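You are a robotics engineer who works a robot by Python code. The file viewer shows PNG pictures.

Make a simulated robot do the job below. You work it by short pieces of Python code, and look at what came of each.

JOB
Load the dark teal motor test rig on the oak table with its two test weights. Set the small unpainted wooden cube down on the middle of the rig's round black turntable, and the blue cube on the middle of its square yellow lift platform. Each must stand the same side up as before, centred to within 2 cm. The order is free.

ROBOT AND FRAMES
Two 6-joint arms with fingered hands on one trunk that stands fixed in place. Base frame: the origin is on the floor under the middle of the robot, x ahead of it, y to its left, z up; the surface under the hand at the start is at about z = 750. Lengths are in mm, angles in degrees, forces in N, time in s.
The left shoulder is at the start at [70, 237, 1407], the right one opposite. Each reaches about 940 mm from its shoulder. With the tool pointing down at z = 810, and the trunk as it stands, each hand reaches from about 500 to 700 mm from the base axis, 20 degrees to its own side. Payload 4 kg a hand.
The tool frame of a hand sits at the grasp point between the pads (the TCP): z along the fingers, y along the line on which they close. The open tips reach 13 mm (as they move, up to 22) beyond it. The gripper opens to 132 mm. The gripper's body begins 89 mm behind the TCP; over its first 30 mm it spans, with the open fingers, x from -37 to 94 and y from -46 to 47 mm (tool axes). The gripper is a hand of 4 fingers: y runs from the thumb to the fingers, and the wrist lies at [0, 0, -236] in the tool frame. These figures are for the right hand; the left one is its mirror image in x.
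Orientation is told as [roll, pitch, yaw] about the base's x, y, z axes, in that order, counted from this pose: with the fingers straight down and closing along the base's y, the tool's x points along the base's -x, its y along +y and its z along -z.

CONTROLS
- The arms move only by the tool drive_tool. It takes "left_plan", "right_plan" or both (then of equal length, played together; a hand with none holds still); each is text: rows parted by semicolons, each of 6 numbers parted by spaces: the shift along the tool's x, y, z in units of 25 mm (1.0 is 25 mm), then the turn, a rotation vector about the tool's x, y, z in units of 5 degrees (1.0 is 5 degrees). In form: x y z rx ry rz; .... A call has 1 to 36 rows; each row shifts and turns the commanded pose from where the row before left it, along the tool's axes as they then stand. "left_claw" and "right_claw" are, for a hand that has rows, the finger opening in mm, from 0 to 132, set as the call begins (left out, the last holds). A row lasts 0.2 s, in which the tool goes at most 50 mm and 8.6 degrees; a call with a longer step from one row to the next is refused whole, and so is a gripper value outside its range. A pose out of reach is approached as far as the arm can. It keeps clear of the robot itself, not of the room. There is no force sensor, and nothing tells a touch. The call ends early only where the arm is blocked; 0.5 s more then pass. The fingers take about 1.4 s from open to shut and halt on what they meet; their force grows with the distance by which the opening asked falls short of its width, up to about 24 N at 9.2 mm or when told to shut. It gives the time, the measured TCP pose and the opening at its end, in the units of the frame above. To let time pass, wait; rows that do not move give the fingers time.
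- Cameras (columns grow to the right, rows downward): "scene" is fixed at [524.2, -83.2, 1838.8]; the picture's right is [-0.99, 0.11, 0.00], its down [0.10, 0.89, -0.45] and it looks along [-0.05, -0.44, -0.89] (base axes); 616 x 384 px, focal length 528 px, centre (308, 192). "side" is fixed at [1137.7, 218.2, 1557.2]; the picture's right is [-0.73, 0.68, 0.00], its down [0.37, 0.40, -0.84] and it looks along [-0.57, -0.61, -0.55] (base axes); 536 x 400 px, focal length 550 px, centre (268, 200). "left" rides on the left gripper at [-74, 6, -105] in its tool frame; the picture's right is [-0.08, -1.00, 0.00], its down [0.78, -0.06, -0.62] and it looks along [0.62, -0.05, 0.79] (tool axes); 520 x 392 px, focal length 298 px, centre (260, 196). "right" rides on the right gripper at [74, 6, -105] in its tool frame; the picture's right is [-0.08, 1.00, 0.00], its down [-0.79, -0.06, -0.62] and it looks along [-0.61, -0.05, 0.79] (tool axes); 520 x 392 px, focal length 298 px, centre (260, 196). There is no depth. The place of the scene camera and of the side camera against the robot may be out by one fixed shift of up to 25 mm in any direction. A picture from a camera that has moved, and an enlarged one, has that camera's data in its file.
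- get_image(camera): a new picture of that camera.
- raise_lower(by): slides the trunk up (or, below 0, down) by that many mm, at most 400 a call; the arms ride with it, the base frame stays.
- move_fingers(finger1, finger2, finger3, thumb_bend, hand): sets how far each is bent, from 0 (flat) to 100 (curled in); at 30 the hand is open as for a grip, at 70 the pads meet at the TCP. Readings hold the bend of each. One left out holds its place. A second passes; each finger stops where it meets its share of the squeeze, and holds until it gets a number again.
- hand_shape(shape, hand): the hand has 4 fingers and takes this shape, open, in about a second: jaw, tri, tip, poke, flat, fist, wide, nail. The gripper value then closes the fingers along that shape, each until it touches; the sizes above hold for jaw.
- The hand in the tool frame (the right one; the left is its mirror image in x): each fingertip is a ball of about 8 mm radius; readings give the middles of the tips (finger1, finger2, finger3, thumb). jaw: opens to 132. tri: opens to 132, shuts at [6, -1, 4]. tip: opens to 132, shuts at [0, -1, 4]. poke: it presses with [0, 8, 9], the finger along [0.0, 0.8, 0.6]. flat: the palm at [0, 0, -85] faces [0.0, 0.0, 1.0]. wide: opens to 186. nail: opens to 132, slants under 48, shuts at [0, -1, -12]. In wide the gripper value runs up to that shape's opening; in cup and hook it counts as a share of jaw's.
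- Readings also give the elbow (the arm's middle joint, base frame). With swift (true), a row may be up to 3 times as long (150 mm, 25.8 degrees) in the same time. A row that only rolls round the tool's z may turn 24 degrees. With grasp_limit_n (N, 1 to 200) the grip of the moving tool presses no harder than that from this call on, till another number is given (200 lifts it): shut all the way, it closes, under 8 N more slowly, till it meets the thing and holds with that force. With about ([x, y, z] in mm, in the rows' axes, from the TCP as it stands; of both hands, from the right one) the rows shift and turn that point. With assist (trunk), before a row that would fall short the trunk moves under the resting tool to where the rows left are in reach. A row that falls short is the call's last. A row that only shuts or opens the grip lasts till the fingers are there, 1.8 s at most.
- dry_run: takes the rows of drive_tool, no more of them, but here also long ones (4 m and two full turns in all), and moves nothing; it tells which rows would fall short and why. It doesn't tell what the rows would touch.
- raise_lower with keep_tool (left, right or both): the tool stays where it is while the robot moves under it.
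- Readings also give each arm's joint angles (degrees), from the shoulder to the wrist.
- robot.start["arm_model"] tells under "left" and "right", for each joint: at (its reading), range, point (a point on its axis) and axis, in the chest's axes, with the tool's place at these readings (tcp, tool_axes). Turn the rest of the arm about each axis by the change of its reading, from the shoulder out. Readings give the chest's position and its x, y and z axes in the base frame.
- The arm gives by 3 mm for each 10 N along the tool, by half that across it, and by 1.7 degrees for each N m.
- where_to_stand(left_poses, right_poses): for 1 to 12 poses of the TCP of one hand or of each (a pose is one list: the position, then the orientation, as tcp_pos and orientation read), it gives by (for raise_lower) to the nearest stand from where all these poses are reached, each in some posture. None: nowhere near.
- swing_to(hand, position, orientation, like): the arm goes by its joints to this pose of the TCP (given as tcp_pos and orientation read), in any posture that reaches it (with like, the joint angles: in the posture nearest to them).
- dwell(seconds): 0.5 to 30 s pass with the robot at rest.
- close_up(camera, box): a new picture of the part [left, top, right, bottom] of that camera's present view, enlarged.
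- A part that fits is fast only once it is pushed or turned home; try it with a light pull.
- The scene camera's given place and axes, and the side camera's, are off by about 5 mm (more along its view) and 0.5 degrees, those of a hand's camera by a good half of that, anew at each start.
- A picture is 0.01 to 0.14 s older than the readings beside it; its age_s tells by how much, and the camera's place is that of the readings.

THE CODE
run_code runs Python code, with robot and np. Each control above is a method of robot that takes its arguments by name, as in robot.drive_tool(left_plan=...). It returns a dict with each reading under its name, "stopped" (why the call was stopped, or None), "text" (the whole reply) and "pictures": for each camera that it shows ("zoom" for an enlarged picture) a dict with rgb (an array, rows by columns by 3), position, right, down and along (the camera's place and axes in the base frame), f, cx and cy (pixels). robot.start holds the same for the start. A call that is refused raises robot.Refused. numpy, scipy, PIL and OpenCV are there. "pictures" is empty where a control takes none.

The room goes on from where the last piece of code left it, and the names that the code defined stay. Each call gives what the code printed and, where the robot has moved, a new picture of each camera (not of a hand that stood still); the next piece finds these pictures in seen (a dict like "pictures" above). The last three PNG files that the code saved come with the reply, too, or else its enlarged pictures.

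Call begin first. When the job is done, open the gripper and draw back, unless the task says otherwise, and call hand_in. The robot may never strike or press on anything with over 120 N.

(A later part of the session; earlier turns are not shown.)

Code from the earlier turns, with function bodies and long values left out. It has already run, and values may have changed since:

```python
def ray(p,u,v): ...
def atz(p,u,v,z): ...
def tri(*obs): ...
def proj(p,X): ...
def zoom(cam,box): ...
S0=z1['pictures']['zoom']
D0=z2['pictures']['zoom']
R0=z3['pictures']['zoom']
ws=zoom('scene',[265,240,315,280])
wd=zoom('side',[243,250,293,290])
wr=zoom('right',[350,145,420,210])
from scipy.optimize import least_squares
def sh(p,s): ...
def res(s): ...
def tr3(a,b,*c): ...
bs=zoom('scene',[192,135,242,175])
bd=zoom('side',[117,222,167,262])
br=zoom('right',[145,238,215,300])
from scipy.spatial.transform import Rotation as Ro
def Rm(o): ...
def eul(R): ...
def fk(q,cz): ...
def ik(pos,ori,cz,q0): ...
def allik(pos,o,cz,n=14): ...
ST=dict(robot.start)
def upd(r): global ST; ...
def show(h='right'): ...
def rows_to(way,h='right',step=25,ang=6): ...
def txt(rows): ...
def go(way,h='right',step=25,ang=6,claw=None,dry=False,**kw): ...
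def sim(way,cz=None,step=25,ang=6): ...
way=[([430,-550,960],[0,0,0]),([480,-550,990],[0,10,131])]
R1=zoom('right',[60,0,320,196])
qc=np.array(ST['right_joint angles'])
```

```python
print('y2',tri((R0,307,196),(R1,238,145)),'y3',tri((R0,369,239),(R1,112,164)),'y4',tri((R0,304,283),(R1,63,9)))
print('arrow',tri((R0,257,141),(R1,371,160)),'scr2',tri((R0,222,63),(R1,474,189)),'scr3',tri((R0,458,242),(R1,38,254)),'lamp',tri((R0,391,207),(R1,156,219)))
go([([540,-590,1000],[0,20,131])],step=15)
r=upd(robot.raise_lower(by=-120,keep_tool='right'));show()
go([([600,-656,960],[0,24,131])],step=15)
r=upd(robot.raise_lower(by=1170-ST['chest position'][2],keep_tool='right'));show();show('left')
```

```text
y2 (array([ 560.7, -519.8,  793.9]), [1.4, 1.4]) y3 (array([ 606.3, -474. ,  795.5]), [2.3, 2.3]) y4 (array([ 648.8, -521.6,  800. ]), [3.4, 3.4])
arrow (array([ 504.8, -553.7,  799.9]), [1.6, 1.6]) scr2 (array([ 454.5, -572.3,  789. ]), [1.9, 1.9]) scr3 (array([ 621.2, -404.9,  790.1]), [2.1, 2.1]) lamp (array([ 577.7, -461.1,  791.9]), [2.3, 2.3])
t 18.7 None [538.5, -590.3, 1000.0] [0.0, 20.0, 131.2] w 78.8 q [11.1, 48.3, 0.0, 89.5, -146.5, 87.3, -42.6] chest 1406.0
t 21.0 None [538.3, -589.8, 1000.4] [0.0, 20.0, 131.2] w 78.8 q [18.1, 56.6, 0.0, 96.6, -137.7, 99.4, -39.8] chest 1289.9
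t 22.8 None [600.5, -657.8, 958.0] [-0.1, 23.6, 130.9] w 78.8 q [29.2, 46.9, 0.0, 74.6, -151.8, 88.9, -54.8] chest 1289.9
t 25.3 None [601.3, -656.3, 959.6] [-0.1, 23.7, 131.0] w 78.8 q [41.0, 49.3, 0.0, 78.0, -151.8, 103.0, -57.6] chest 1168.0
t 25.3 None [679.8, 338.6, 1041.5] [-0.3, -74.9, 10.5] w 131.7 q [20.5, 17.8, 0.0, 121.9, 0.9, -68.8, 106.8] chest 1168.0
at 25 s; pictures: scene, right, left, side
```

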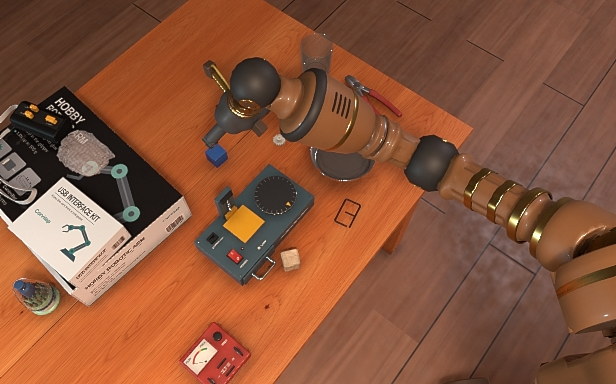

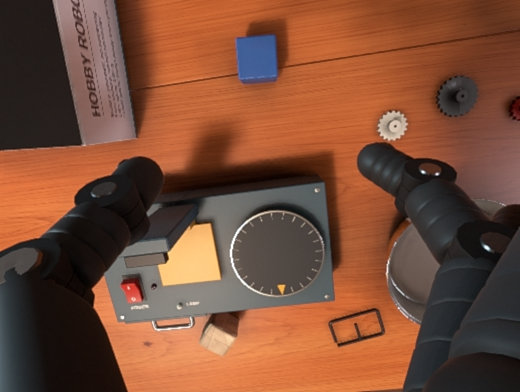

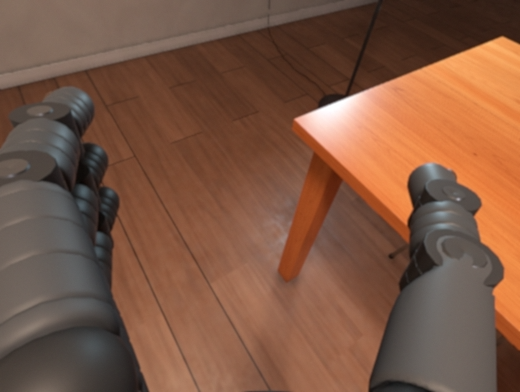

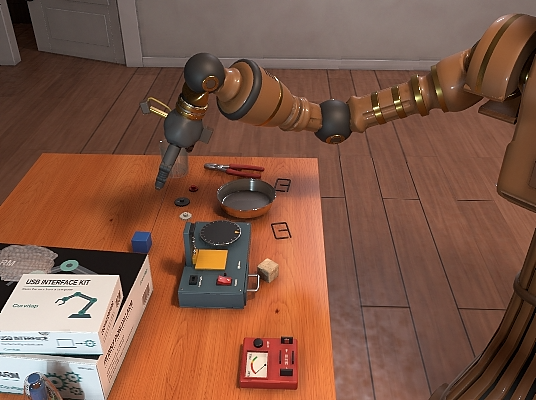

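```python
R2=zoom('right',[100,170,350,345]);b2=zoom('right',[217,28,297,88]);D2=zoom('side',[125,130,245,230])
for p in (R2,b2,D2):print({a:b for a,b in p.items() if a!='rgb'})
print(ST['right_fingertips'])
```

```text
{'position': array([ 613.3, -681.2, 1084.4]), 'right': array([-0.7992, -0.6   , -0.035 ]), 'down': array([-0.5884,  0.7691,  0.2494]), 'along': array([-0.1228,  0.2199, -0.9678]), 'f': 620.1, 'cx': 332.8, 'cy': 68.1, 'age_s': 0.032}
{'position': array([ 613.3, -681.2, 1084.4]), 'right': array([-0.7992, -0.6   , -0.035 ]), 'down': array([-0.5884,  0.7691,  0.2494]), 'along': array([-0.1228,  0.2199, -0.9678]), 'f': 1937.7, 'cx': 279.5, 'cy': 1093.0, 'age_s': 0.032}
{'position': array([1137.7,  218.2, 1557.2]), 'right': array([-0.7335,  0.6797,  0.    ]), 'down': array([ 0.3716,  0.401 , -0.8373]), 'along': array([-0.5691, -0.6142, -0.5467]), 'f': 2198.0, 'cx': 600.0, 'cy': 280.0, 'age_s': 0.052}
[[23.6, 101.9, -12.1], [-0.3, 47.4, 5.2], [-23.4, 100.7, -11.6], [-0.2, -48.8, 3.2]]
at 25 s; pictures: 052_zoom.png, 053_zoom.png, 054_zoom.png
```

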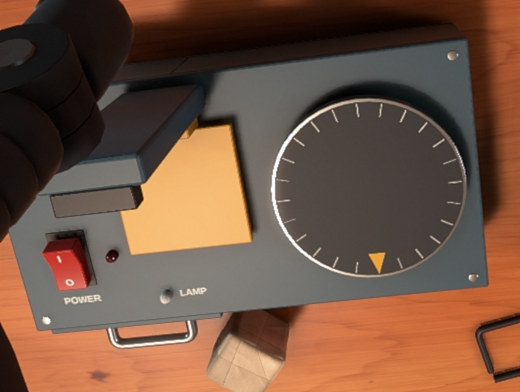

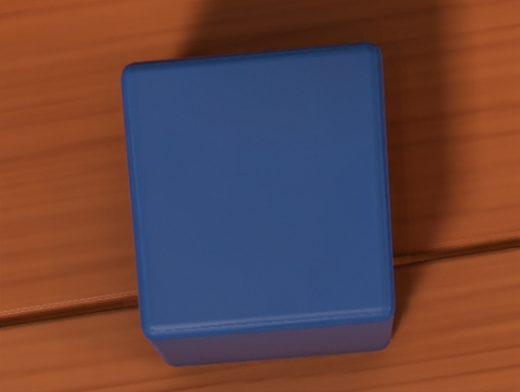

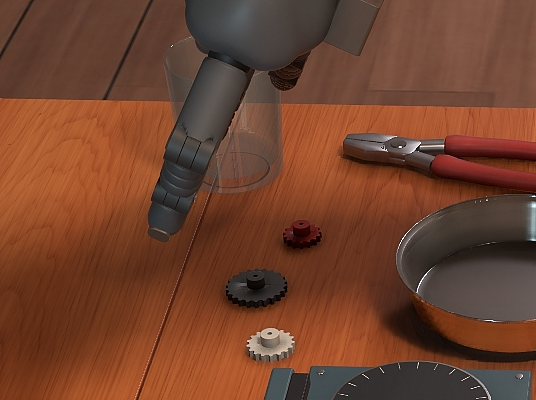

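```python
OB={
'y1':[('S',S0,280,180),('D',D0,232,169),('H0',R0,244,245),('H2',R2,233,124)],
'y2':[('S',S0,331,218),('D',D0,320,171),('H0',R0,307,196),('H1',R1,238,145),('H2',R2,252,242)],
'y3':[('S',S0,284,269),('D',D0,313,227),('H0',R0,369,239),('H1',R1,112,164),('H2',R2,131,254)],
'y4':[('S',S0,232,229),('D',D0,223,224),('H0',R0,304,283),('H1',R1,63,9)],
'tt':[('S',S0,357,155),('D',D0,298,118),('H0',R0,216,170),('H1',R1,357,60),('H2',R2,369,187)],
'arrow':[('S',S0,388,177),('D',D0,348,117),('H0',R0,257,141),('H1',R1,371,159),('H2',R2,377,261)],
'scr1':[('S',S0,343,90),('D',D0,233,90),('H0',R0,105,181),('H2',R2,452,56)],
'scr2':[('S',S0,441,160),('D',D0,380,92),('H0',R0,222,63),('H1',R1,474,189),('H2',R2,473,278)],
'scr3':[('S',S0,272,349),('D',D0,357,290),('H0',R0,458,242),('H1',R1,38,254),('H2',R2,46,320)],
'scr4':[('S',S0,172,268),('D',D0,184,286),('H0',R0,335,315)],
'lamp':[('S',S0,317,283),('D',D0,353,222),('H0',R0,391,207),('H1',R1,156,219),('H2',R2,166,296)],
'wx':[('S',ws,275,169),('D',wd,237,165),('H0',wr,274,277)],
'b1':[('S',bs,192,162),('D',bd,162,187),('H0',br,266,325),('H2',b2,125,67)],
'b2':[('S',bs,297,72),('D',bd,206,95),('H0',br,142,261),('H2',b2,378,46)],
'b3':[('S',bs,398,156),('D',bd,353,104),('H0',br,231,194),('H2',b2,391,314)],
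'b4':[('S',bs,291,245),('D',bd,309,195),('H0',br,357,260),('H2',b2,146,332)],
'b3b':[('S',bs,416,228),('D',bd,369,221),('H0',br,261,76),('H2',b2,387,347)],
'b4b':[('S',bs,312,317),('D',bd,329,311),('H0',br,379,143),('H2',b2,171,365)],
}
def tip(i,s=None):
    s=s or ST
    return np.array(s['right_tcp_pos'])+Rm(s['right_orientation'])@np.array(s['right_fingertips'][i])
KN=[('D',D2,165,220,tip(3))]
def adj(p,dp,dr,world=np.zeros(3)):
    B=np.array([p['right'],p['down'],p['along']]).T
    B2=B@Ro.from_rotvec(np.radians(dr)).as_matrix()
    q=dict(p);q['position']=p['position']+B@dp+world;q['right'],q['down'],q['along']=B2.T;return q
def bundle():
    global CAL,PT,camf
    names=list(OB);hv=sorted({o[0] for v in OB.values() for o in v if o[0][0]=='H'})
    def cam(x,tag,p):
        if tag=='S':return adj(p,x[3:6],x[6:9],x[:3])
        if tag=='D':return adj(p,x[9:12],x[12:15],x[:3])
        e=x[21+6*hv.index(tag):][:6] if tag in hv else np.zeros(6)
        return adj(p,x[15:18]+e[:3],x[18:21]+e[3:])
    n0=21+6*len(hv)
    sig=np.r_[[14]*3,3,3,6,[.35]*3,3,3,6,[.35]*3,2,2,3.5,[.25]*3,np.tile([.7,.7,.7,.15,.15,.15],len(hv))]
    def f(x):
        r=[x[:n0]/sig]
        for i,n in enumerate(names):
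            for tag,p,u,v in OB[n]:
                s=max(1.0,p['f']/650)*(2 if n=='tt' else 1)
                r.append((proj(cam(x,tag,p),x[n0+3*i:n0+3*i+3])-[u,v])/s)
        for tag,p,u,v,X in KN: r.append((proj(cam(x,tag,p),X)-[u,v])/(p['f']/600))
        return np.concatenate(r)
    x0=np.r_[np.zeros(n0),np.concatenate([tri(*[o[1:] for o in OB[n]])[0] for n in names])]
    s=least_squares(f,x0);x=s.x;C=np.linalg.inv(s.jac.T@s.jac);sd=np.sqrt(np.diag(C))
    print('rms',np.sqrt(np.mean(s.fun**2)).round(2),'max',np.abs(s.fun).max().round(1));print(x[:n0].round(2))
    CAL=x;PT={n:x[n0+3*i:n0+3*i+3] for i,n in enumerate(names)}
    camf=lambda tag,p:cam(x,tag,p)
    for i,n in enumerate(names):print(n,PT[n].round(1),sd[n0+3*i:n0+3*i+3].round(1))
bundle()
print('blue',np.mean([PT['b%d'%i] for i in (1,2,3,4)],0),'yellow',np.mean([PT['y%d'%i] for i in (1,2,3,4)],0))
```

```text
rms 0.53 max 2.3
[-1.011e+01  1.000e+01 -1.075e+01  2.300e-01  5.200e-01  1.140e+00
 -1.300e-01  0.000e+00 -7.000e-02  2.600e-01 -5.000e-02  3.800e-01
 -5.000e-02 -4.000e-02  2.000e-01  8.900e-01  2.330e+00  7.430e+00
  1.100e-01 -1.500e-01 -5.000e-02 -0.000e+00  1.400e-01  2.000e-02
  6.000e-02 -4.000e-02  4.000e-02  1.000e-01  3.800e-01  2.800e-01
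 -6.000e-02  0.000e+00  3.000e-02  1.000e-02 -2.300e-01  0.000e+00
  3.000e-02 -2.000e-02 -1.000e-01]
y1 [ 597.9 -565.   802.1] [1.1 0.9 2.3]
y2 [ 554.7 -520.4  801.9] [0.9 0.8 2.2]
y3 [ 598.9 -476.8  802.3] [1.1 1.  2.3]
y4 [ 641.3 -522.1  803.6] [1.4 1.  2.4]
tt [ 528.6 -580.7  802.6] [1.  0.9 2.5]
arrow [ 501.5 -552.9  807. ] [0.8 0.8 2.2]
scr1 [ 535.5 -652.7  796. ] [0.9 1.  2.3]
scr2 [ 453.2 -570.5  796.7] [0.8 0.8 2.3]
scr3 [ 613.6 -410.3  796.4] [1.3 1.3 2.3]
scr4 [ 696.2 -492.7  797.4] [1.8 1.3 2.4]
lamp [ 571.5 -464.4  798.4] [1.  1.  2.3]
wx [ 516.7 -441.3  783.7] [1.2 1.2 2.5]
b1 [ 679.1 -715.7  785.2] [1.5 1.4 2.6]
b2 [ 652.8 -738.4  785.1] [1.4 1.5 2.5]
b3 [ 630.3 -712.1  785.4] [1.3 1.3 2.5]
b4 [ 656.7 -689.6  784.8] [1.4 1.3 2.5]
b3b [ 630.1 -712.1  751.3] [1.3 1.4 2.6]
b4b [ 655.9 -689.4  751.3] [1.4 1.3 2.7]
blue [ 654.72471522 -713.9548766   785.10909296] yellow [ 598.18726815 -521.08002711  802.4677447 ]
at 25 s; pictures: none, as the robot has not moved
```

```python
np.set_printoptions(suppress=True,precision=2)
print('white gear',tri((camf('S',S0),366,20),(camf('D',D0),195,62)))
OBL=[0,24,131]
zt=Rm(OBL)[:,2]
G=np.array([654.7,-714,772])-4*zt;print(G)
go([(G+[0,0,130],OBL),(G+[0,0,0],OBL)],step=15,dry=True)
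go([(G+[0,0,130],OBL),(G+[0,0,65],OBL)],step=15,claw=70)
b3=zoom('right',[140,40,400,236])
print(ST['right_fingertips'])
print([proj(camf('Hx',b3),PT['b%d'%i]) for i in (1,2,3,4)])
```

```text
white gear (array([ 506.6, -748.4,  761.5]), [0.1, 0.1])
[ 653.63 -712.77  775.65]
every row is in reach
right fingertips at the last pose, as now bent (base frame): [[586.0, -793.0, 796.0], [618.0, -748.0, 771.0], [560.0, -761.0, 776.0], [691.0, -683.0, 773.0]]
t 28.3 None [652.1, -715.4, 840.5] [-0.1, 24.1, 131.0] w 69.0 q [48.5, 41.3, 0.0, 47.0, -162.2, 79.4, -68.5] chest 1167.9
[[23.6, 101.9, -12.1], [-0.6, 43.1, 5.6], [-22.8, 102.8, -13.6], [-0.1, -43.3, 3.3]]
[array([167.63, 179.75]), array([289.4 , 171.63]), array([294.39, 291.27]), array([178.35, 296.87])]
at 28 s; pictures: scene, right, side, 057_zoom.png
```

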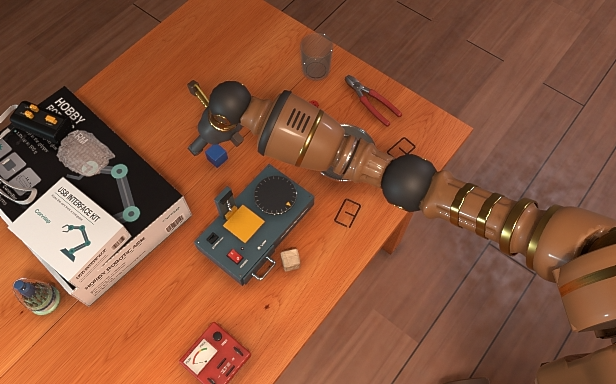

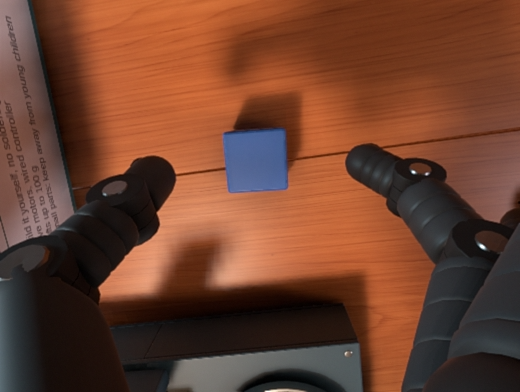

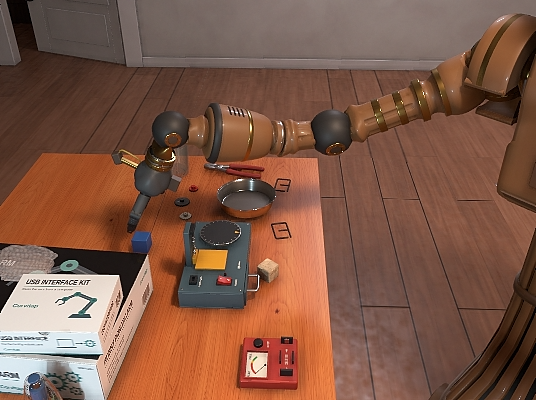

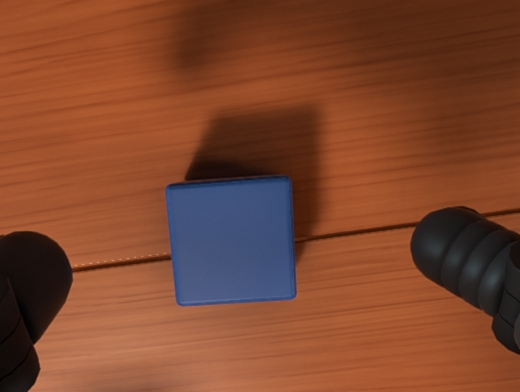

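```python
for n,uv in zip(('b1','b2','b3','b4'),((167,186),(290,178),(296,297),(178,304))): OB[n].append(('H3',b3,)+uv)
bundle()
Bc=np.mean([PT['b%d'%i] for i in (1,2,3,4)],0);print(Bc)
CP=(np.array(ST['right_tcp_pos'])*0.6+0.4*(G+[0,0,65]));CR=Rm(OBL)
def mv(way,step=15,ang=5,claw=None,k=0.35,dry=False,**kw):
    global CP,CR
    keep=(ST['right_tcp_pos'],ST['right_orientation'])
    ST['right_tcp_pos']=list(CP);ST['right_orientation']=list(eul(CR))
    rows=rows_to(way,'right',step,ang)
    ST['right_tcp_pos'],ST['right_orientation']=keep
    if dry:
        print(robot.dry_run(right_plan=txt(rows))['text']);return
    assert len(rows)<=36
    a=dict(right_plan=txt(rows));a.update(kw)
    if claw is not None:a['right_claw']=claw
    r=upd(robot.drive_tool(**a));show()
    tp=np.array(way[-1][0],float);tR=Rm(way[-1][1]);mp=np.array(ST['right_tcp_pos']);mR=Rm(ST['right_orientation'])
    dr=Ro.from_matrix(mR@tR.T).as_rotvec();print('  err',mp-tp,np.degrees(dr))
    if r['stopped']: print('STOPPED',r['text']);CP,CR=mp,mR
    else: CP=tp+k*(mp-tp);CR=Ro.from_rotvec(k*dr).as_matrix()@tR
    return r
G=Bc+[0,0,-13]-4*zt;print(G)
mv([(G+[0,0,25],OBL)],step=12)
mv([(G,OBL)],step=8)
zoom('side',[110,195,190,265]);zoom('scene',[180,115,260,185]);print(tip(1),tip(3))
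```

```text
rms 0.53 max 2.3
[-11.1    7.38 -13.48   0.1    0.67   1.43  -0.17  -0.02  -0.07   0.26
  -0.22   1.31   0.01   0.01   0.18   0.96   2.26   8.15   0.06  -0.14
  -0.07   0.02   0.2    0.01   0.04  -0.03   0.03   0.11   0.34   0.17
  -0.04  -0.     0.03   0.03   0.07   0.02  -0.03  -0.01  -0.1   -0.04
  -0.32   0.13   0.04  -0.01   0.02]
y1 [ 597.2 -564.9  803.1] [0.9 0.8 2.1]
y2 [ 554.2 -520.5  802.8] [0.8 0.8 2.1]
y3 [ 598.2 -477.   803.2] [1.  0.9 2.1]
y4 [ 640.3 -522.2  804.6] [1.1 0.9 2.2]
tt [ 528.2 -580.5  803.5] [0.9 0.9 2.4]
arrow [ 501.3 -552.9  807.9] [0.8 0.7 2.1]
scr1 [ 535.2 -652.2  797. ] [0.9 0.8 2.1]
scr2 [ 453.2 -570.4  797.7] [0.8 0.7 2.1]
scr3 [ 612.8 -410.8  797.4] [1.1 1.2 2.2]
scr4 [ 695.2 -492.8  798.5] [1.6 1.2 2.3]
lamp [ 570.9 -464.7  799.4] [0.9 0.9 2.2]
wx [ 516.3 -441.8  784.7] [1.2 1.1 2.4]
b1 [ 678.  -714.6  786.5] [1.1 1.  2.3]
b2 [ 651.8 -737.2  786.5] [1.  1.1 2.3]
b3 [ 629.4 -711.4  786.6] [1.  1.  2.2]
b4 [ 655.7 -688.6  786.3] [1.  0.9 2.2]
b3b [ 629.2 -711.1  752.8] [1.1 1.1 2.4]
b4b [ 654.9 -688.6  752.8] [1.1 1.  2.4]
[ 653.71 -712.96  786.48]
[ 652.65 -711.73  777.14]
t 29.7 None [653.0, -711.6, 801.1] [-0.1, 24.1, 131.0] w 69.0 q [46.8, 39.8, 0.0, 43.8, -162.6, 74.6, -68.1] chest 1167.9
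  err [ 0.35  0.13 -1.04] [-0.02 -0.13  0.04]
t 31.4 None [653.7, -711.8, 776.2] [-0.1, 24.1, 131.0] w 69.0 q [46.9, 38.9, 0.0, 40.1, -163.1, 70.9, -68.6] chest 1167.9
  err [ 1.05 -0.07 -0.94] [-0.02 -0.13  0.04]
[ 622.34 -741.41  770.77] [ 687.19 -684.31  773.22]
at 31 s; pictures: scene, right, side, 061_zoom.png, 062_zoom.png
```

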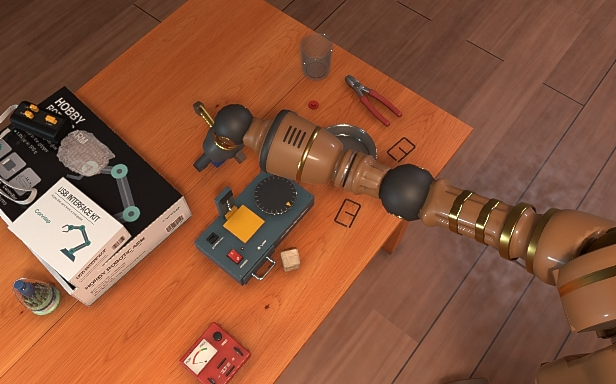

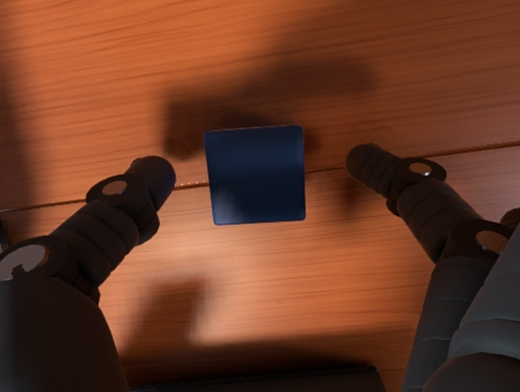

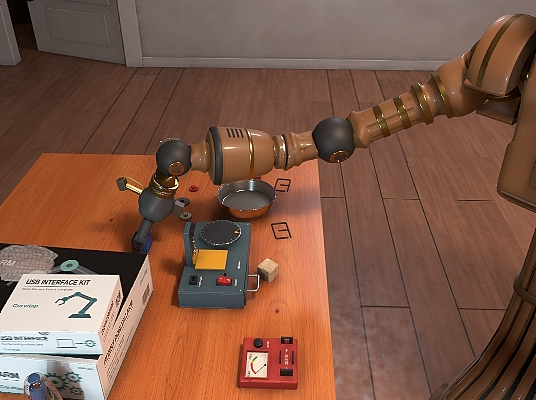

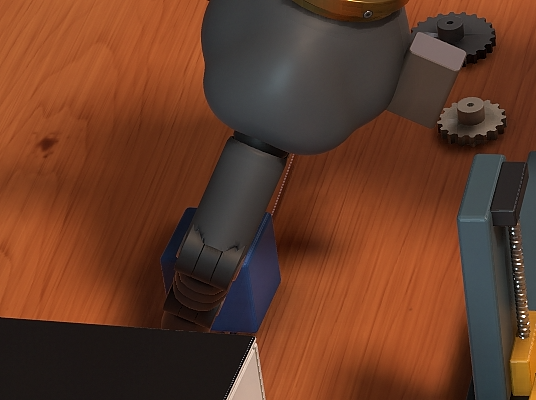

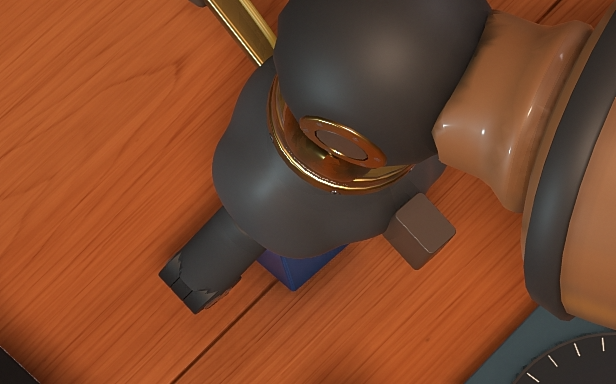

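```python
r=upd(robot.drive_tool(right_plan='0 0 0 0 0 0',right_claw=0,grasp_limit_n=12));show();print(ST['right_fingertips'])
g0=robot.get_image(camera='right')['pictures']['right'];GZ=ST['right_tcp_pos'];print(GZ,CP)
mv([(G+[0,0,30],OBL)],step=8);print(ST['right_fingertips'])
g1=zoom('right',[170,100,340,240]);zoom('side',[110,185,190,255])
```

```text
t 33.7 None [653.7, -711.7, 776.1] [-0.1, 24.1, 131.0] w 32.2 q [46.9, 38.9, 0.0, 40.0, -163.1, 70.9, -68.7] chest 1167.9
[[23.3, 94.7, -5.9], [0.1, 23.2, 4.8], [-23.5, 95.0, -5.6], [-0.3, -26.0, 3.2]]
[653.7, -711.7, 776.1] [ 653.02 -711.75  776.81]
t 35.0 None [653.5, -712.1, 807.1] [-0.1, 24.1, 131.0] w 32.2 q [46.7, 40.2, 0.0, 44.8, -162.3, 75.6, -68.1] chest 1167.9
  err [ 0.85 -0.37 -0.04] [-0.02 -0.13  0.04]
[[23.3, 79.8, 2.9], [0.1, 23.2, 4.8], [-23.6, 78.3, 4.7], [-0.3, -26.0, 3.2]]
at 35 s; pictures: scene, right, side, 067_zoom.png, 068_zoom.png
```

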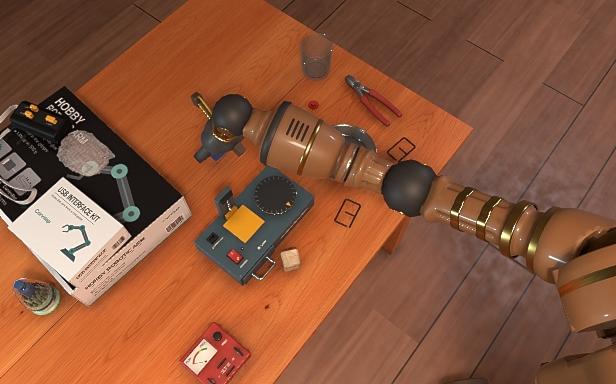

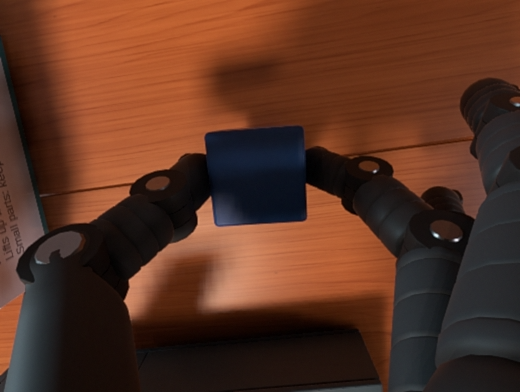

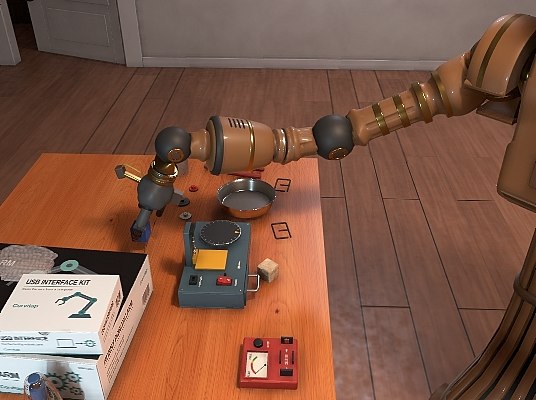

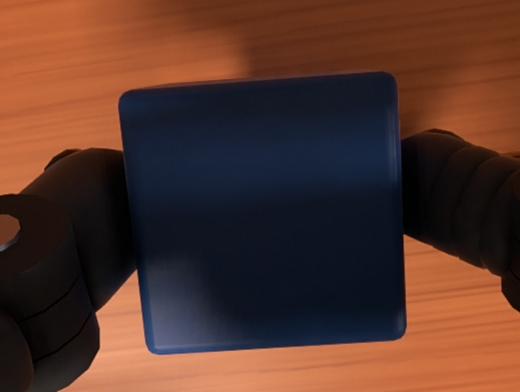

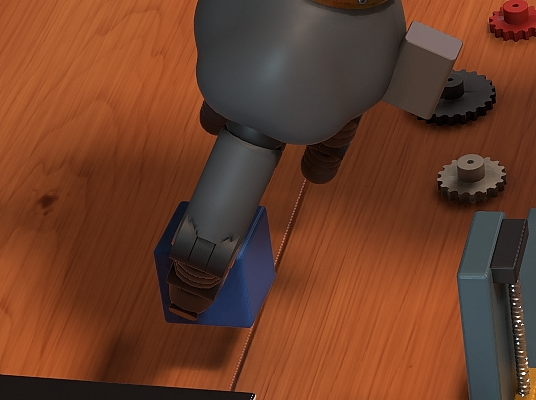

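```python
for i in range(2):
    r=upd(robot.dwell(seconds=1.0));print(ST['right_fingertips'],ST['right_bend'],ST['right_grip_width'])
```

```text
[[23.6, 77.6, 2.7], [0.1, 23.2, 4.8], [-23.6, 78.3, 4.7], [-0.3, -26.0, 3.2]] [26.0, 61.0, 27.0, 60.0] 32.2
[[23.6, 77.6, 2.7], [0.1, 23.2, 4.8], [-23.6, 78.3, 4.7], [-0.3, -26.0, 3.2]] [26.0, 61.0, 27.0, 60.0] 32.2
at 37 s; pictures: scene, side
```

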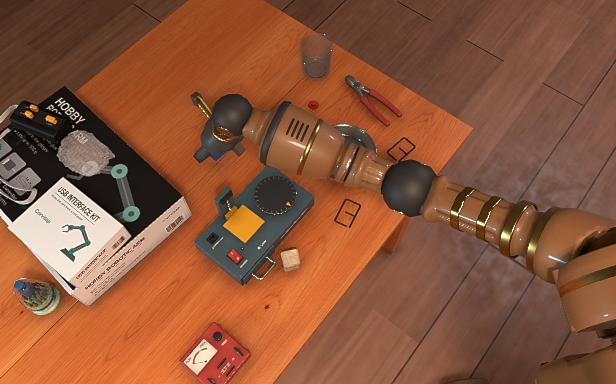

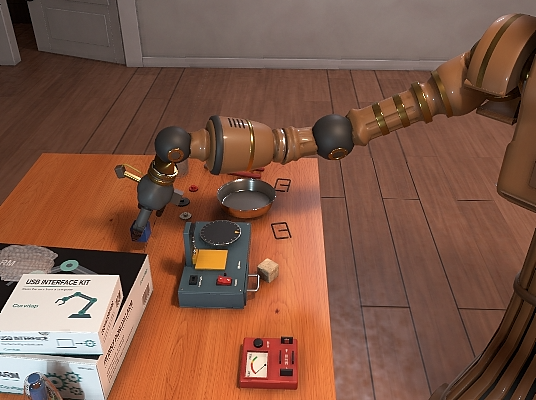

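```python
mv([(G+[0,0,2],OBL)],step=8)
r=upd(robot.drive_tool(right_plan='0 0 0 0 0 0;'*7+'0 0 0 0 0 0',right_claw=24));print(ST['right_fingertips'],ST['right_bend'],ST['right_grip_width'])
r=upd(robot.dwell(seconds=1.5));print(ST['right_fingertips'],ST['right_bend'],ST['right_grip_width'])
```

```text
t 38.2 None [652.3, -711.8, 779.7] [-0.1, 24.1, 131.0] w 31.9 q [46.7, 39.1, 0.0, 40.6, -162.9, 71.3, -68.6] chest 1167.9
  err [-0.35 -0.07  0.56] [-0.02 -0.13  0.04]
[[23.6, 77.6, 2.7], [0.1, 23.2, 4.8], [-23.6, 78.3, 4.7], [-0.3, -26.0, 3.2]] [26.0, 61.0, 27.0, 60.0] 31.9
[[23.6, 77.6, 2.7], [0.1, 23.2, 4.8], [-23.6, 78.3, 4.7], [-0.3, -26.0, 3.2]] [26.0, 61.0, 27.0, 60.0] 31.9
at 42 s; pictures: scene, right, side
```

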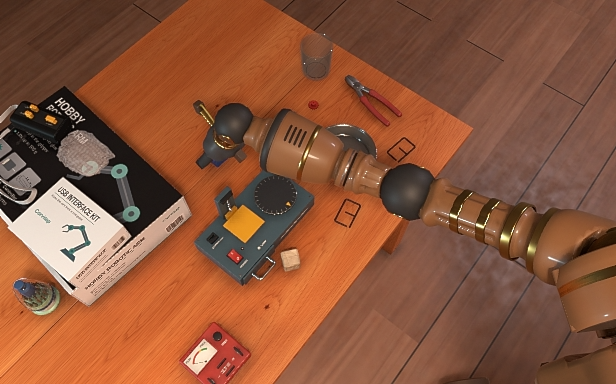

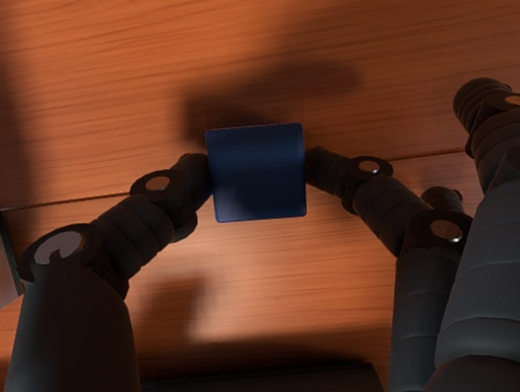

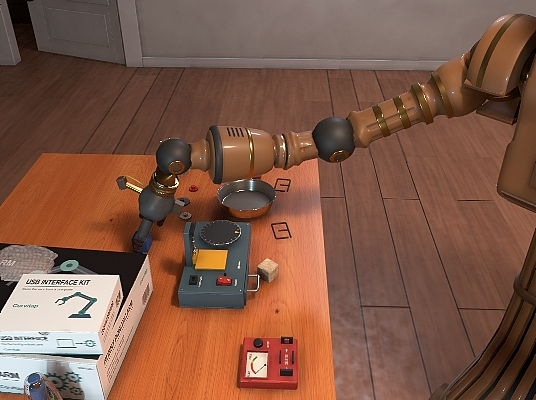

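```python
r=upd(robot.move_fingers(finger1=2,finger3=2,hand='right'));print(ST['right_fingertips'],ST['right_bend'],ST['right_grip_width'])
r=upd(robot.dwell(seconds=1.0));print(ST['right_fingertips'],ST['right_bend'],ST['right_grip_width'])
mv([(G+[0,0,10],OBL)],step=4);print(ST['right_fingertips'],ST['right_bend'],ST['right_grip_width'])
g2=zoom('right',[170,100,340,240]);zoom('side',[110,195,190,265])
```

```text
[[23.0, 95.7, -7.1], [0.1, 23.2, 4.8], [-22.7, 96.0, -6.6], [-0.3, -26.0, 3.2]] [9.0, 61.0, 8.0, 60.0] 108.9
[[23.6, 99.1, -8.6], [0.1, 23.2, 4.8], [-22.7, 98.5, -8.8], [-0.3, -26.0, 3.2]] [6.0, 61.0, 5.0, 60.0] 111.5
t 44.2 None [651.9, -711.4, 787.7] [-0.1, 24.1, 131.0] w 111.5 q [46.6, 39.5, 0.0, 42.0, -162.6, 72.7, -68.4] chest 1167.9
  err [-0.75  0.33  0.56] [-0.02 -0.13  0.04]
[[23.6, 99.1, -8.6], [0.1, 23.2, 4.8], [-22.7, 98.5, -8.8], [-0.3, -26.0, 3.2]] [6.0, 61.0, 5.0, 60.0] 111.5
at 44 s; pictures: scene, right, side, 080_zoom.png, 081_zoom.png
```

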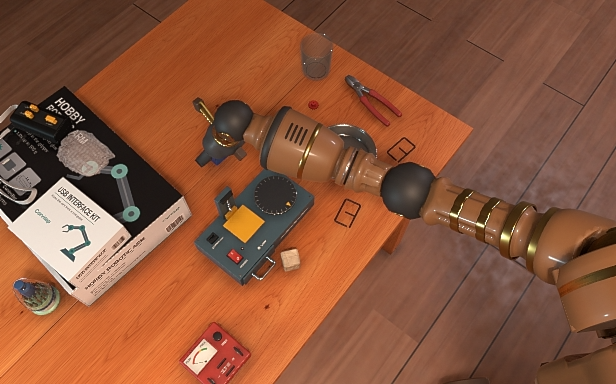

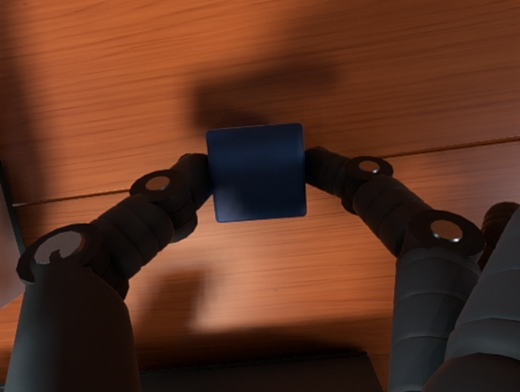

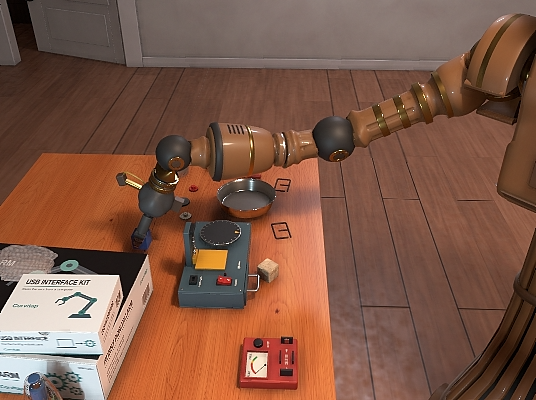

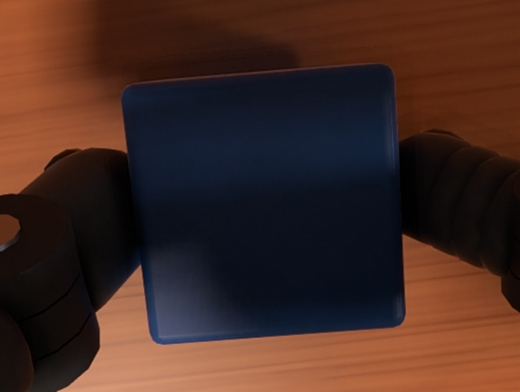

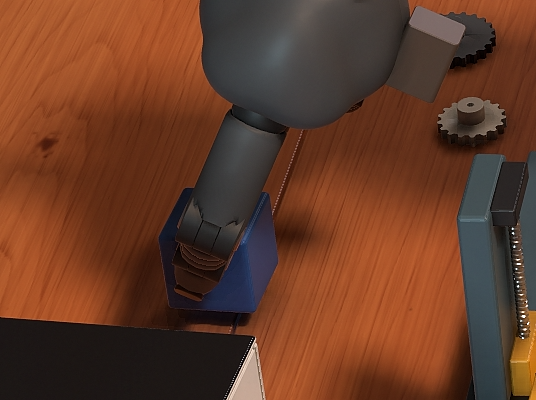

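```python
import cv2
def bluebox(p):
    a=p['rgb'].astype(int);m=((a[...,2]>a[...,0]+6)&(a[...,2]>a[...,1]+3)).astype(np.uint8)
    m=cv2.morphologyEx(m,cv2.MORPH_CLOSE,np.ones((9,9),np.uint8));m=cv2.morphologyEx(m,cv2.MORPH_OPEN,np.ones((9,9),np.uint8))
    c=max(cv2.findContours(m,cv2.RETR_EXTERNAL,cv2.CHAIN_APPROX_NONE)[0],key=cv2.contourArea)
    return cv2.minAreaRect(c)
print(bluebox(g1),bluebox(g2))
upd(robot.dwell(seconds=6));g3=zoom('right',[170,100,340,240]);print(bluebox(g3),ST['right_fingertips'])
```

```text
((267.5334167480469, 215.35086059570312), (266.06201171875, 277.62030029296875), 85.38008117675781) ((256.83856201171875, 205.93975830078125), (260.0791931152344, 292.097412109375), 85.58138275146484)
((255.3289031982422, 205.81991577148438), (260.5522155761719, 295.4017639160156), 85.5787124633789) [[23.6, 99.1, -8.6], [0.1, 23.2, 4.8], [-22.7, 98.5, -8.8], [-0.3, -26.0, 3.2]]
at 50 s; pictures: scene, side, 084_zoom.png
```

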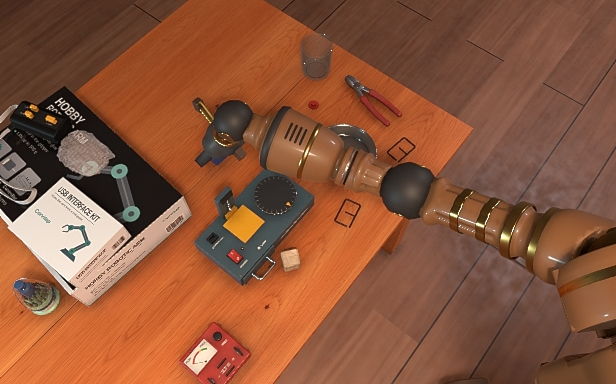

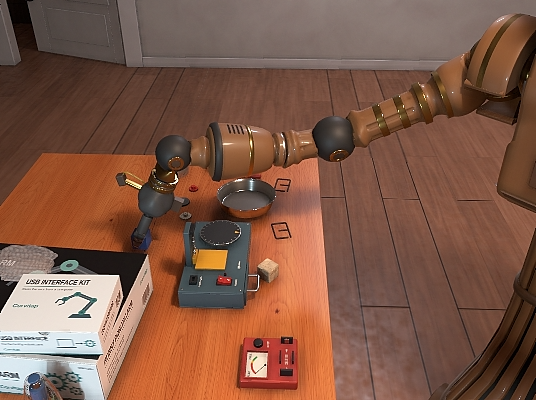

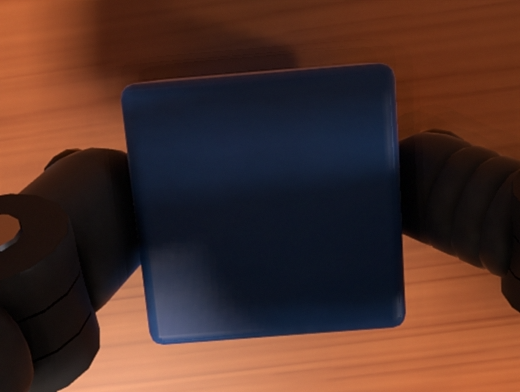

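```python
Yc=np.mean([PT['y%d'%i] for i in (1,2,3,4)],0);print(Yc)
u=np.array([.707,-.707,0]);v=np.array([.707,.707,0])
for uv in [(51,196),(141,187),(143,209),(53,218)]:
    X=atz(camf('H2',R2),*uv,887);print('cap',X,(X-Yc)@u,(X-Yc)@v)
print(tri((camf('H2',R2),53,218),(camf('D',D0),219,118)),tri((camf('H2',R2),143,209),(camf('D',D0),225,92)))
OP=[0,24,134.5];zp=Rm(OP)[:,2]
PL=Yc+[0,0,27.8]-4*zp*[1,1,0];print(PL)
way=[(G+[0,0,123],OBL),([560,-605,900],OBL),([555,-530,900],OP),(PL+[0,0,60]-6*u,OP)]
mv(way,step=12,dry=True)
```

```text
[ 597.49 -521.16  803.44]
cap [ 635.55 -540.24  887.  ] 40.4008996832017 13.419676793498535
cap [ 612.86 -562.24  887.  ] 39.91118188139888 -18.169677315039763
cap [ 607.92 -555.77  887.  ] 31.845171415288153 -17.096348558537272
cap [ 630.77 -533.5   887.  ] 32.256673059743676 14.812786625063149
(array([ 630.5, -530.9,  884.1]), [0.6, 0.6]) (array([ 608. , -553.4,  883.2]), [0.1, 0.1])
[ 596.34 -520.    831.24]
every row is in reach
right fingertips at the last pose, as now bent (base frame): [[533.0, -596.0, 909.0], [577.0, -532.0, 886.0], [504.0, -566.0, 890.0], [611.0, -498.0, 888.0]]
at 50 s; pictures: scene, side
```

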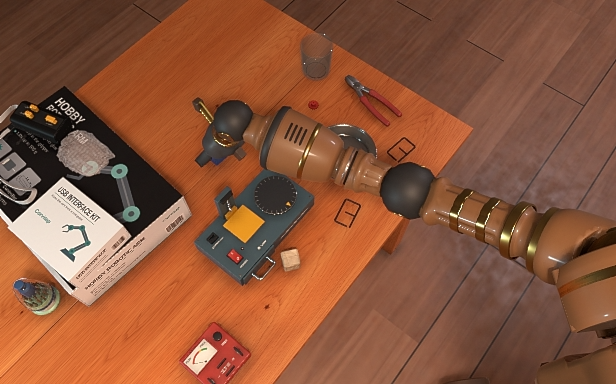

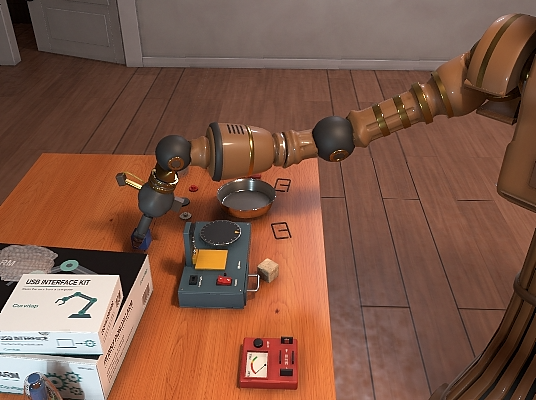

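```python
mv(way[:2],step=12)
mv(way[2:],step=10)
print(ST['right_fingertips'])
h4=zoom('right',[130,60,390,256]);zoom('side',[160,190,270,290])
print([proj(camf('Hx',h4),PT['y%d'%i]) for i in (1,2,3,4)])
```

```text
t 55.0 None [559.8, -604.0, 900.7] [0.3, 24.3, 130.7] w 111.6 q [22.8, 54.1, 0.0, 94.6, -143.8, 99.9, -42.6] chest 1167.9
  err [-0.2  1.   0.7] [-0.41  0.01 -0.42]
t 58.2 None [592.8, -515.3, 890.8] [-0.1, 24.0, 134.5] w 111.6 q [27.9, 38.3, 0.0, 98.4, -158.0, 108.0, -47.0] chest 1167.9
  err [ 0.7   0.46 -0.44] [ 0.06 -0.07  0.04]
[[23.6, 99.1, -8.6], [0.1, 23.2, 4.8], [-22.7, 98.5, -8.8], [-0.3, -26.0, 3.2]]
[array([353.02,  61.77]), array([357.6 , 246.92]), array([183.47, 258.59]), array([168.32,  76.74])]
at 58 s; pictures: scene, right, side, 090_zoom.png, 091_zoom.png
```

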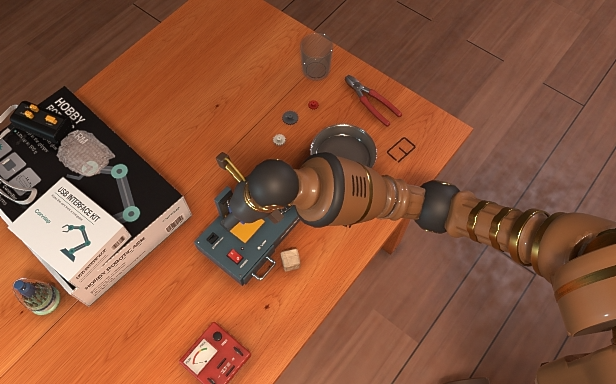

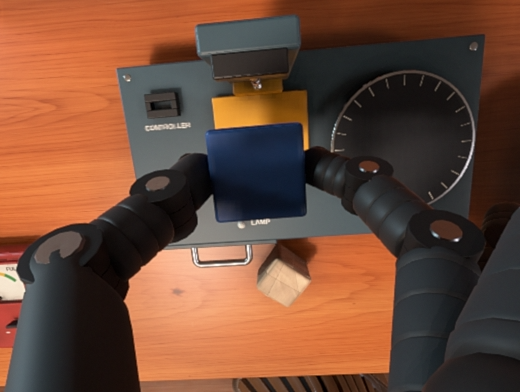

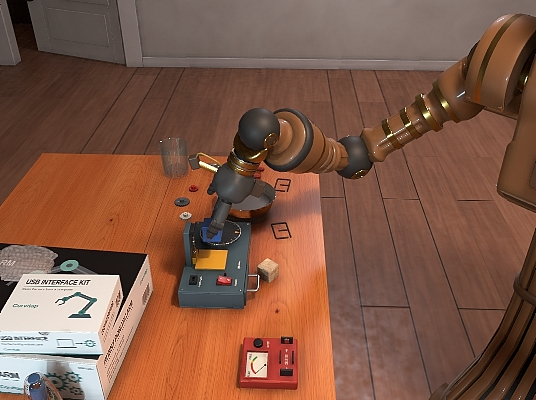

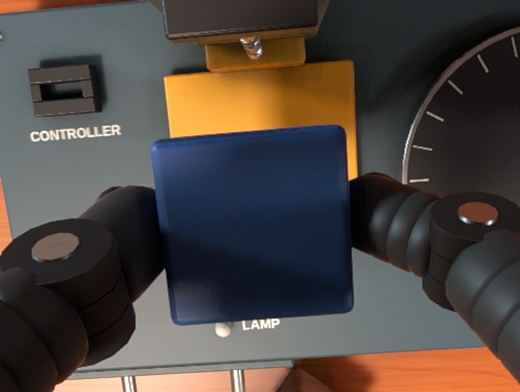

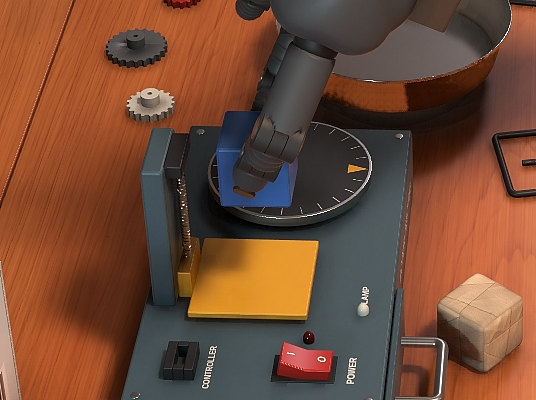

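```python
for n,uv in (('y1',(354,60)),('y4',(164,75)),('lamp',(223,329))): OB[n].append(('H4',h4,)+uv)
cz_=ST['right_tcp_pos'][2]+7.2
cc=np.array([atz(camf('Hx',h4),*uv,cz_) for uv in [(152,141),(344,126),(354,313),(174,324)]]);print(cc,cc.mean(0)-ST['right_tcp_pos'],[np.linalg.norm(cc[i]-cc[i-1]) for i in range(4)])
mv([(PL+[0,0,25]-3*u,OP),(PL+[0,0,8],OP)],step=7)
h5=zoom('right',[130,60,390,256]);d5=zoom('side',[180,225,250,280])
```

```text
[[ 618.37 -517.45  898.  ]
 [ 593.4  -542.21  898.  ]
 [ 568.04 -517.26  898.  ]
 [ 593.27 -492.27  898.  ]] [ 0.47 -2.    7.2 ] [np.float64(35.55918501003235), np.float64(35.17005847412899), np.float64(35.577598443704375), np.float64(35.5133426736252)]
t 60.2 None [596.6, -520.2, 838.6] [-0.1, 24.0, 134.5] w 111.6 q [23.8, 36.7, 0.0, 95.1, -159.9, 101.0, -47.2] chest 1167.9
  err [ 0.26 -0.2  -0.64] [ 0.06 -0.07  0.04]
at 60 s; pictures: scene, right, side, 094_zoom.png, 095_zoom.png
```

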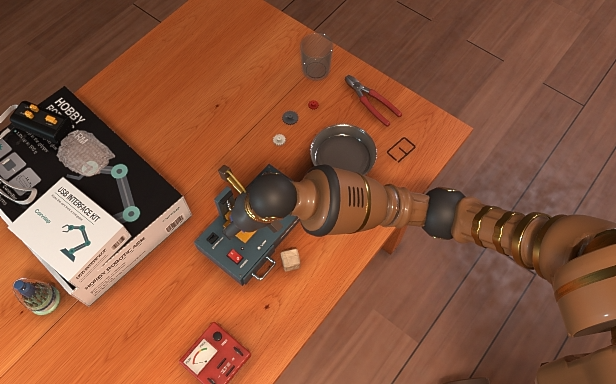

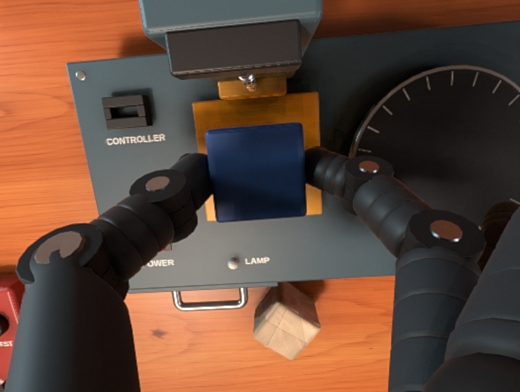

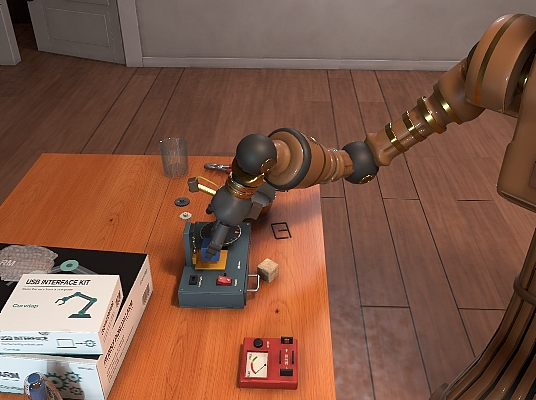

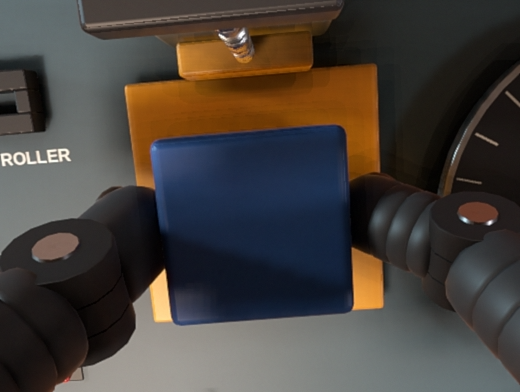

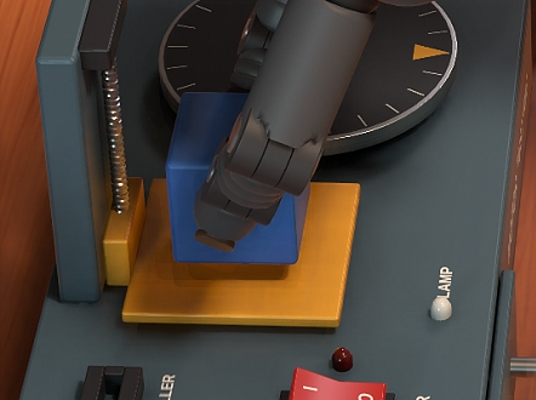

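```python
yy=np.array([atz(camf('Hx',h5),*uv,803.4) for uv in [(125,85),(378,64),(383,308),(154,323)]]);print(yy,yy.mean(0),[np.linalg.norm(yy[i]-yy[i-1]).round(1) for i in range(4)])
cz_=ST['right_tcp_pos'][2]+7.2
cc=np.array([atz(camf('Hx',h5),*uv,cz_) for uv in [(152,141),(344,126),(354,313),(174,324)]]);print(cc.mean(0))
cd=camf('D',d5)
print('platform',[proj(cd,PT['y%d'%i]) for i in (1,2,3,4)])
for z in (803.4,807,811,815): print(z,proj(cd,[cc[0][0],cc[0][1],z]),proj(cd,[cc[3][0],cc[3][1],z]))
off=(yy.mean(0)-cc.mean(0))*[1,1,0];print(off)
PL2=np.r_[(np.array(ST['right_tcp_pos'])+off)[:2],831.0]
mv([(PL2,OP)],step=2.5)
h6=zoom('right',[130,60,390,256]);d6=zoom('side',[180,225,250,280])
```

```text
[[ 642.97 -520.22  803.4 ]
 [ 598.63 -564.17  803.4 ]
 [ 555.16 -519.72  803.4 ]
 [ 599.17 -475.72  803.4 ]] [ 598.98 -519.96  803.4 ] [np.float64(62.4), np.float64(62.4), np.float64(62.2), np.float64(62.2)]
[ 598.32 -520.58  845.8 ]
platform [array([153.1 , 178.67]), array([359.61, 185.65]), array([337.03, 320.19]), array([121.7 , 306.79])]
803.4 [172.65 286.38] [295.86 289.13]
807 [171.79 276.67] [295.21 279.42]
811 [170.83 265.84] [294.49 268.59]
815 [169.87 254.98] [293.77 257.71]
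[ 0.66  0.62 -0.  ]
t 61.6 None [597.8, -520.9, 832.0] [-0.2, 24.1, 134.5] w 111.6 q [23.4, 36.4, 0.0, 94.6, -160.3, 100.1, -47.3] chest 1168.0
  err [ 0.54 -1.32  1.  ] [ 0.06 -0.2   0.08]
at 62 s; pictures: scene, right, side, 098_zoom.png, 099_zoom.png
```

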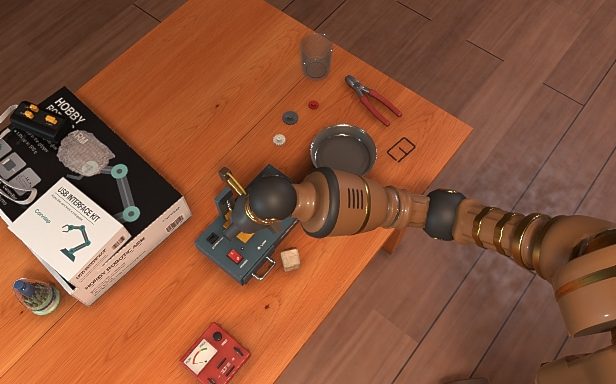

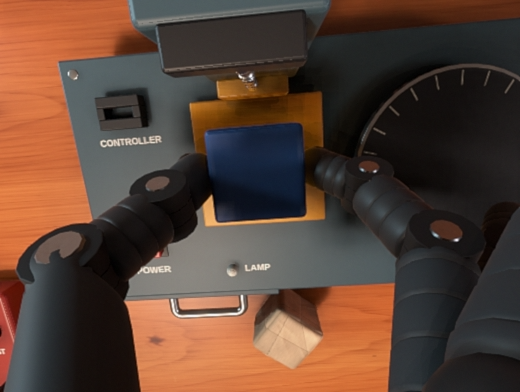

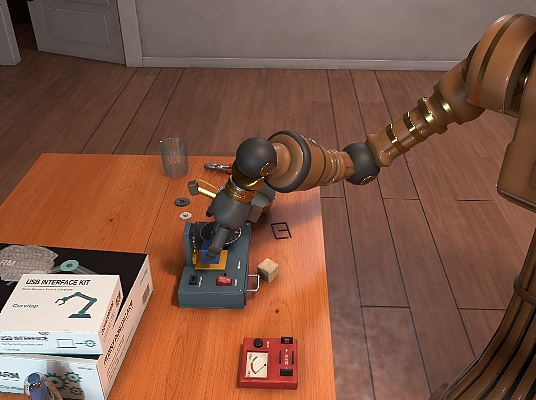

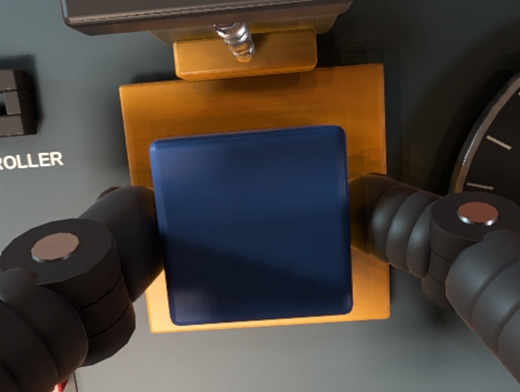

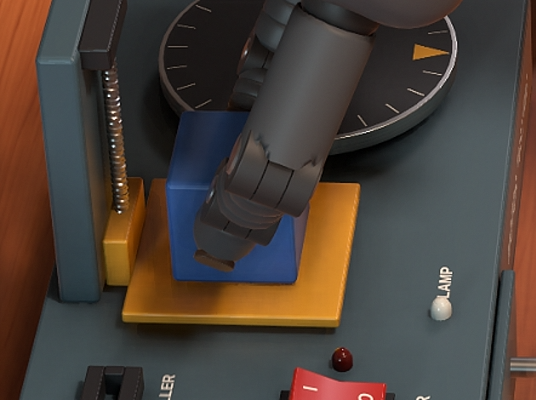

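```python
print(ST['right_shape'])
mv([(CP+[0,0,-1.0],OP)],step=2,k=0)
r=upd(robot.drive_tool(right_plan='0 0 0 0 0 0',right_claw=62));print(ST['right_shape'],ST['right_fingertips'],ST['right_grip_width'])
r=upd(robot.dwell(seconds=0.6));print(ST['right_shape'],ST['right_fingertips'],ST['right_grip_width'])
zoom('side',[180,225,250,280]);zoom('right',[130,60,390,256])
```

```text
fingers
t 61.9 None [597.8, -520.7, 831.9] [-0.1, 24.1, 134.5] w 111.6 q [23.4, 36.3, 0.0, 94.6, -160.4, 100.1, -47.3] chest 1168.0
  err [ 0.35 -0.66  1.55] [-0.01 -0.14  0.04]
tip [[22.6, 98.0, -7.2], [-0.1, 39.2, 5.6], [-24.0, 100.1, -10.1], [0.1, -39.8, 3.5]] 61.5
tip [[22.6, 98.0, -7.2], [-0.1, 39.2, 5.6], [-24.0, 100.1, -10.1], [0.1, -39.8, 3.5]] 61.3
at 64 s; pictures: scene, right, side, 104_zoom.png, 105_zoom.png
```

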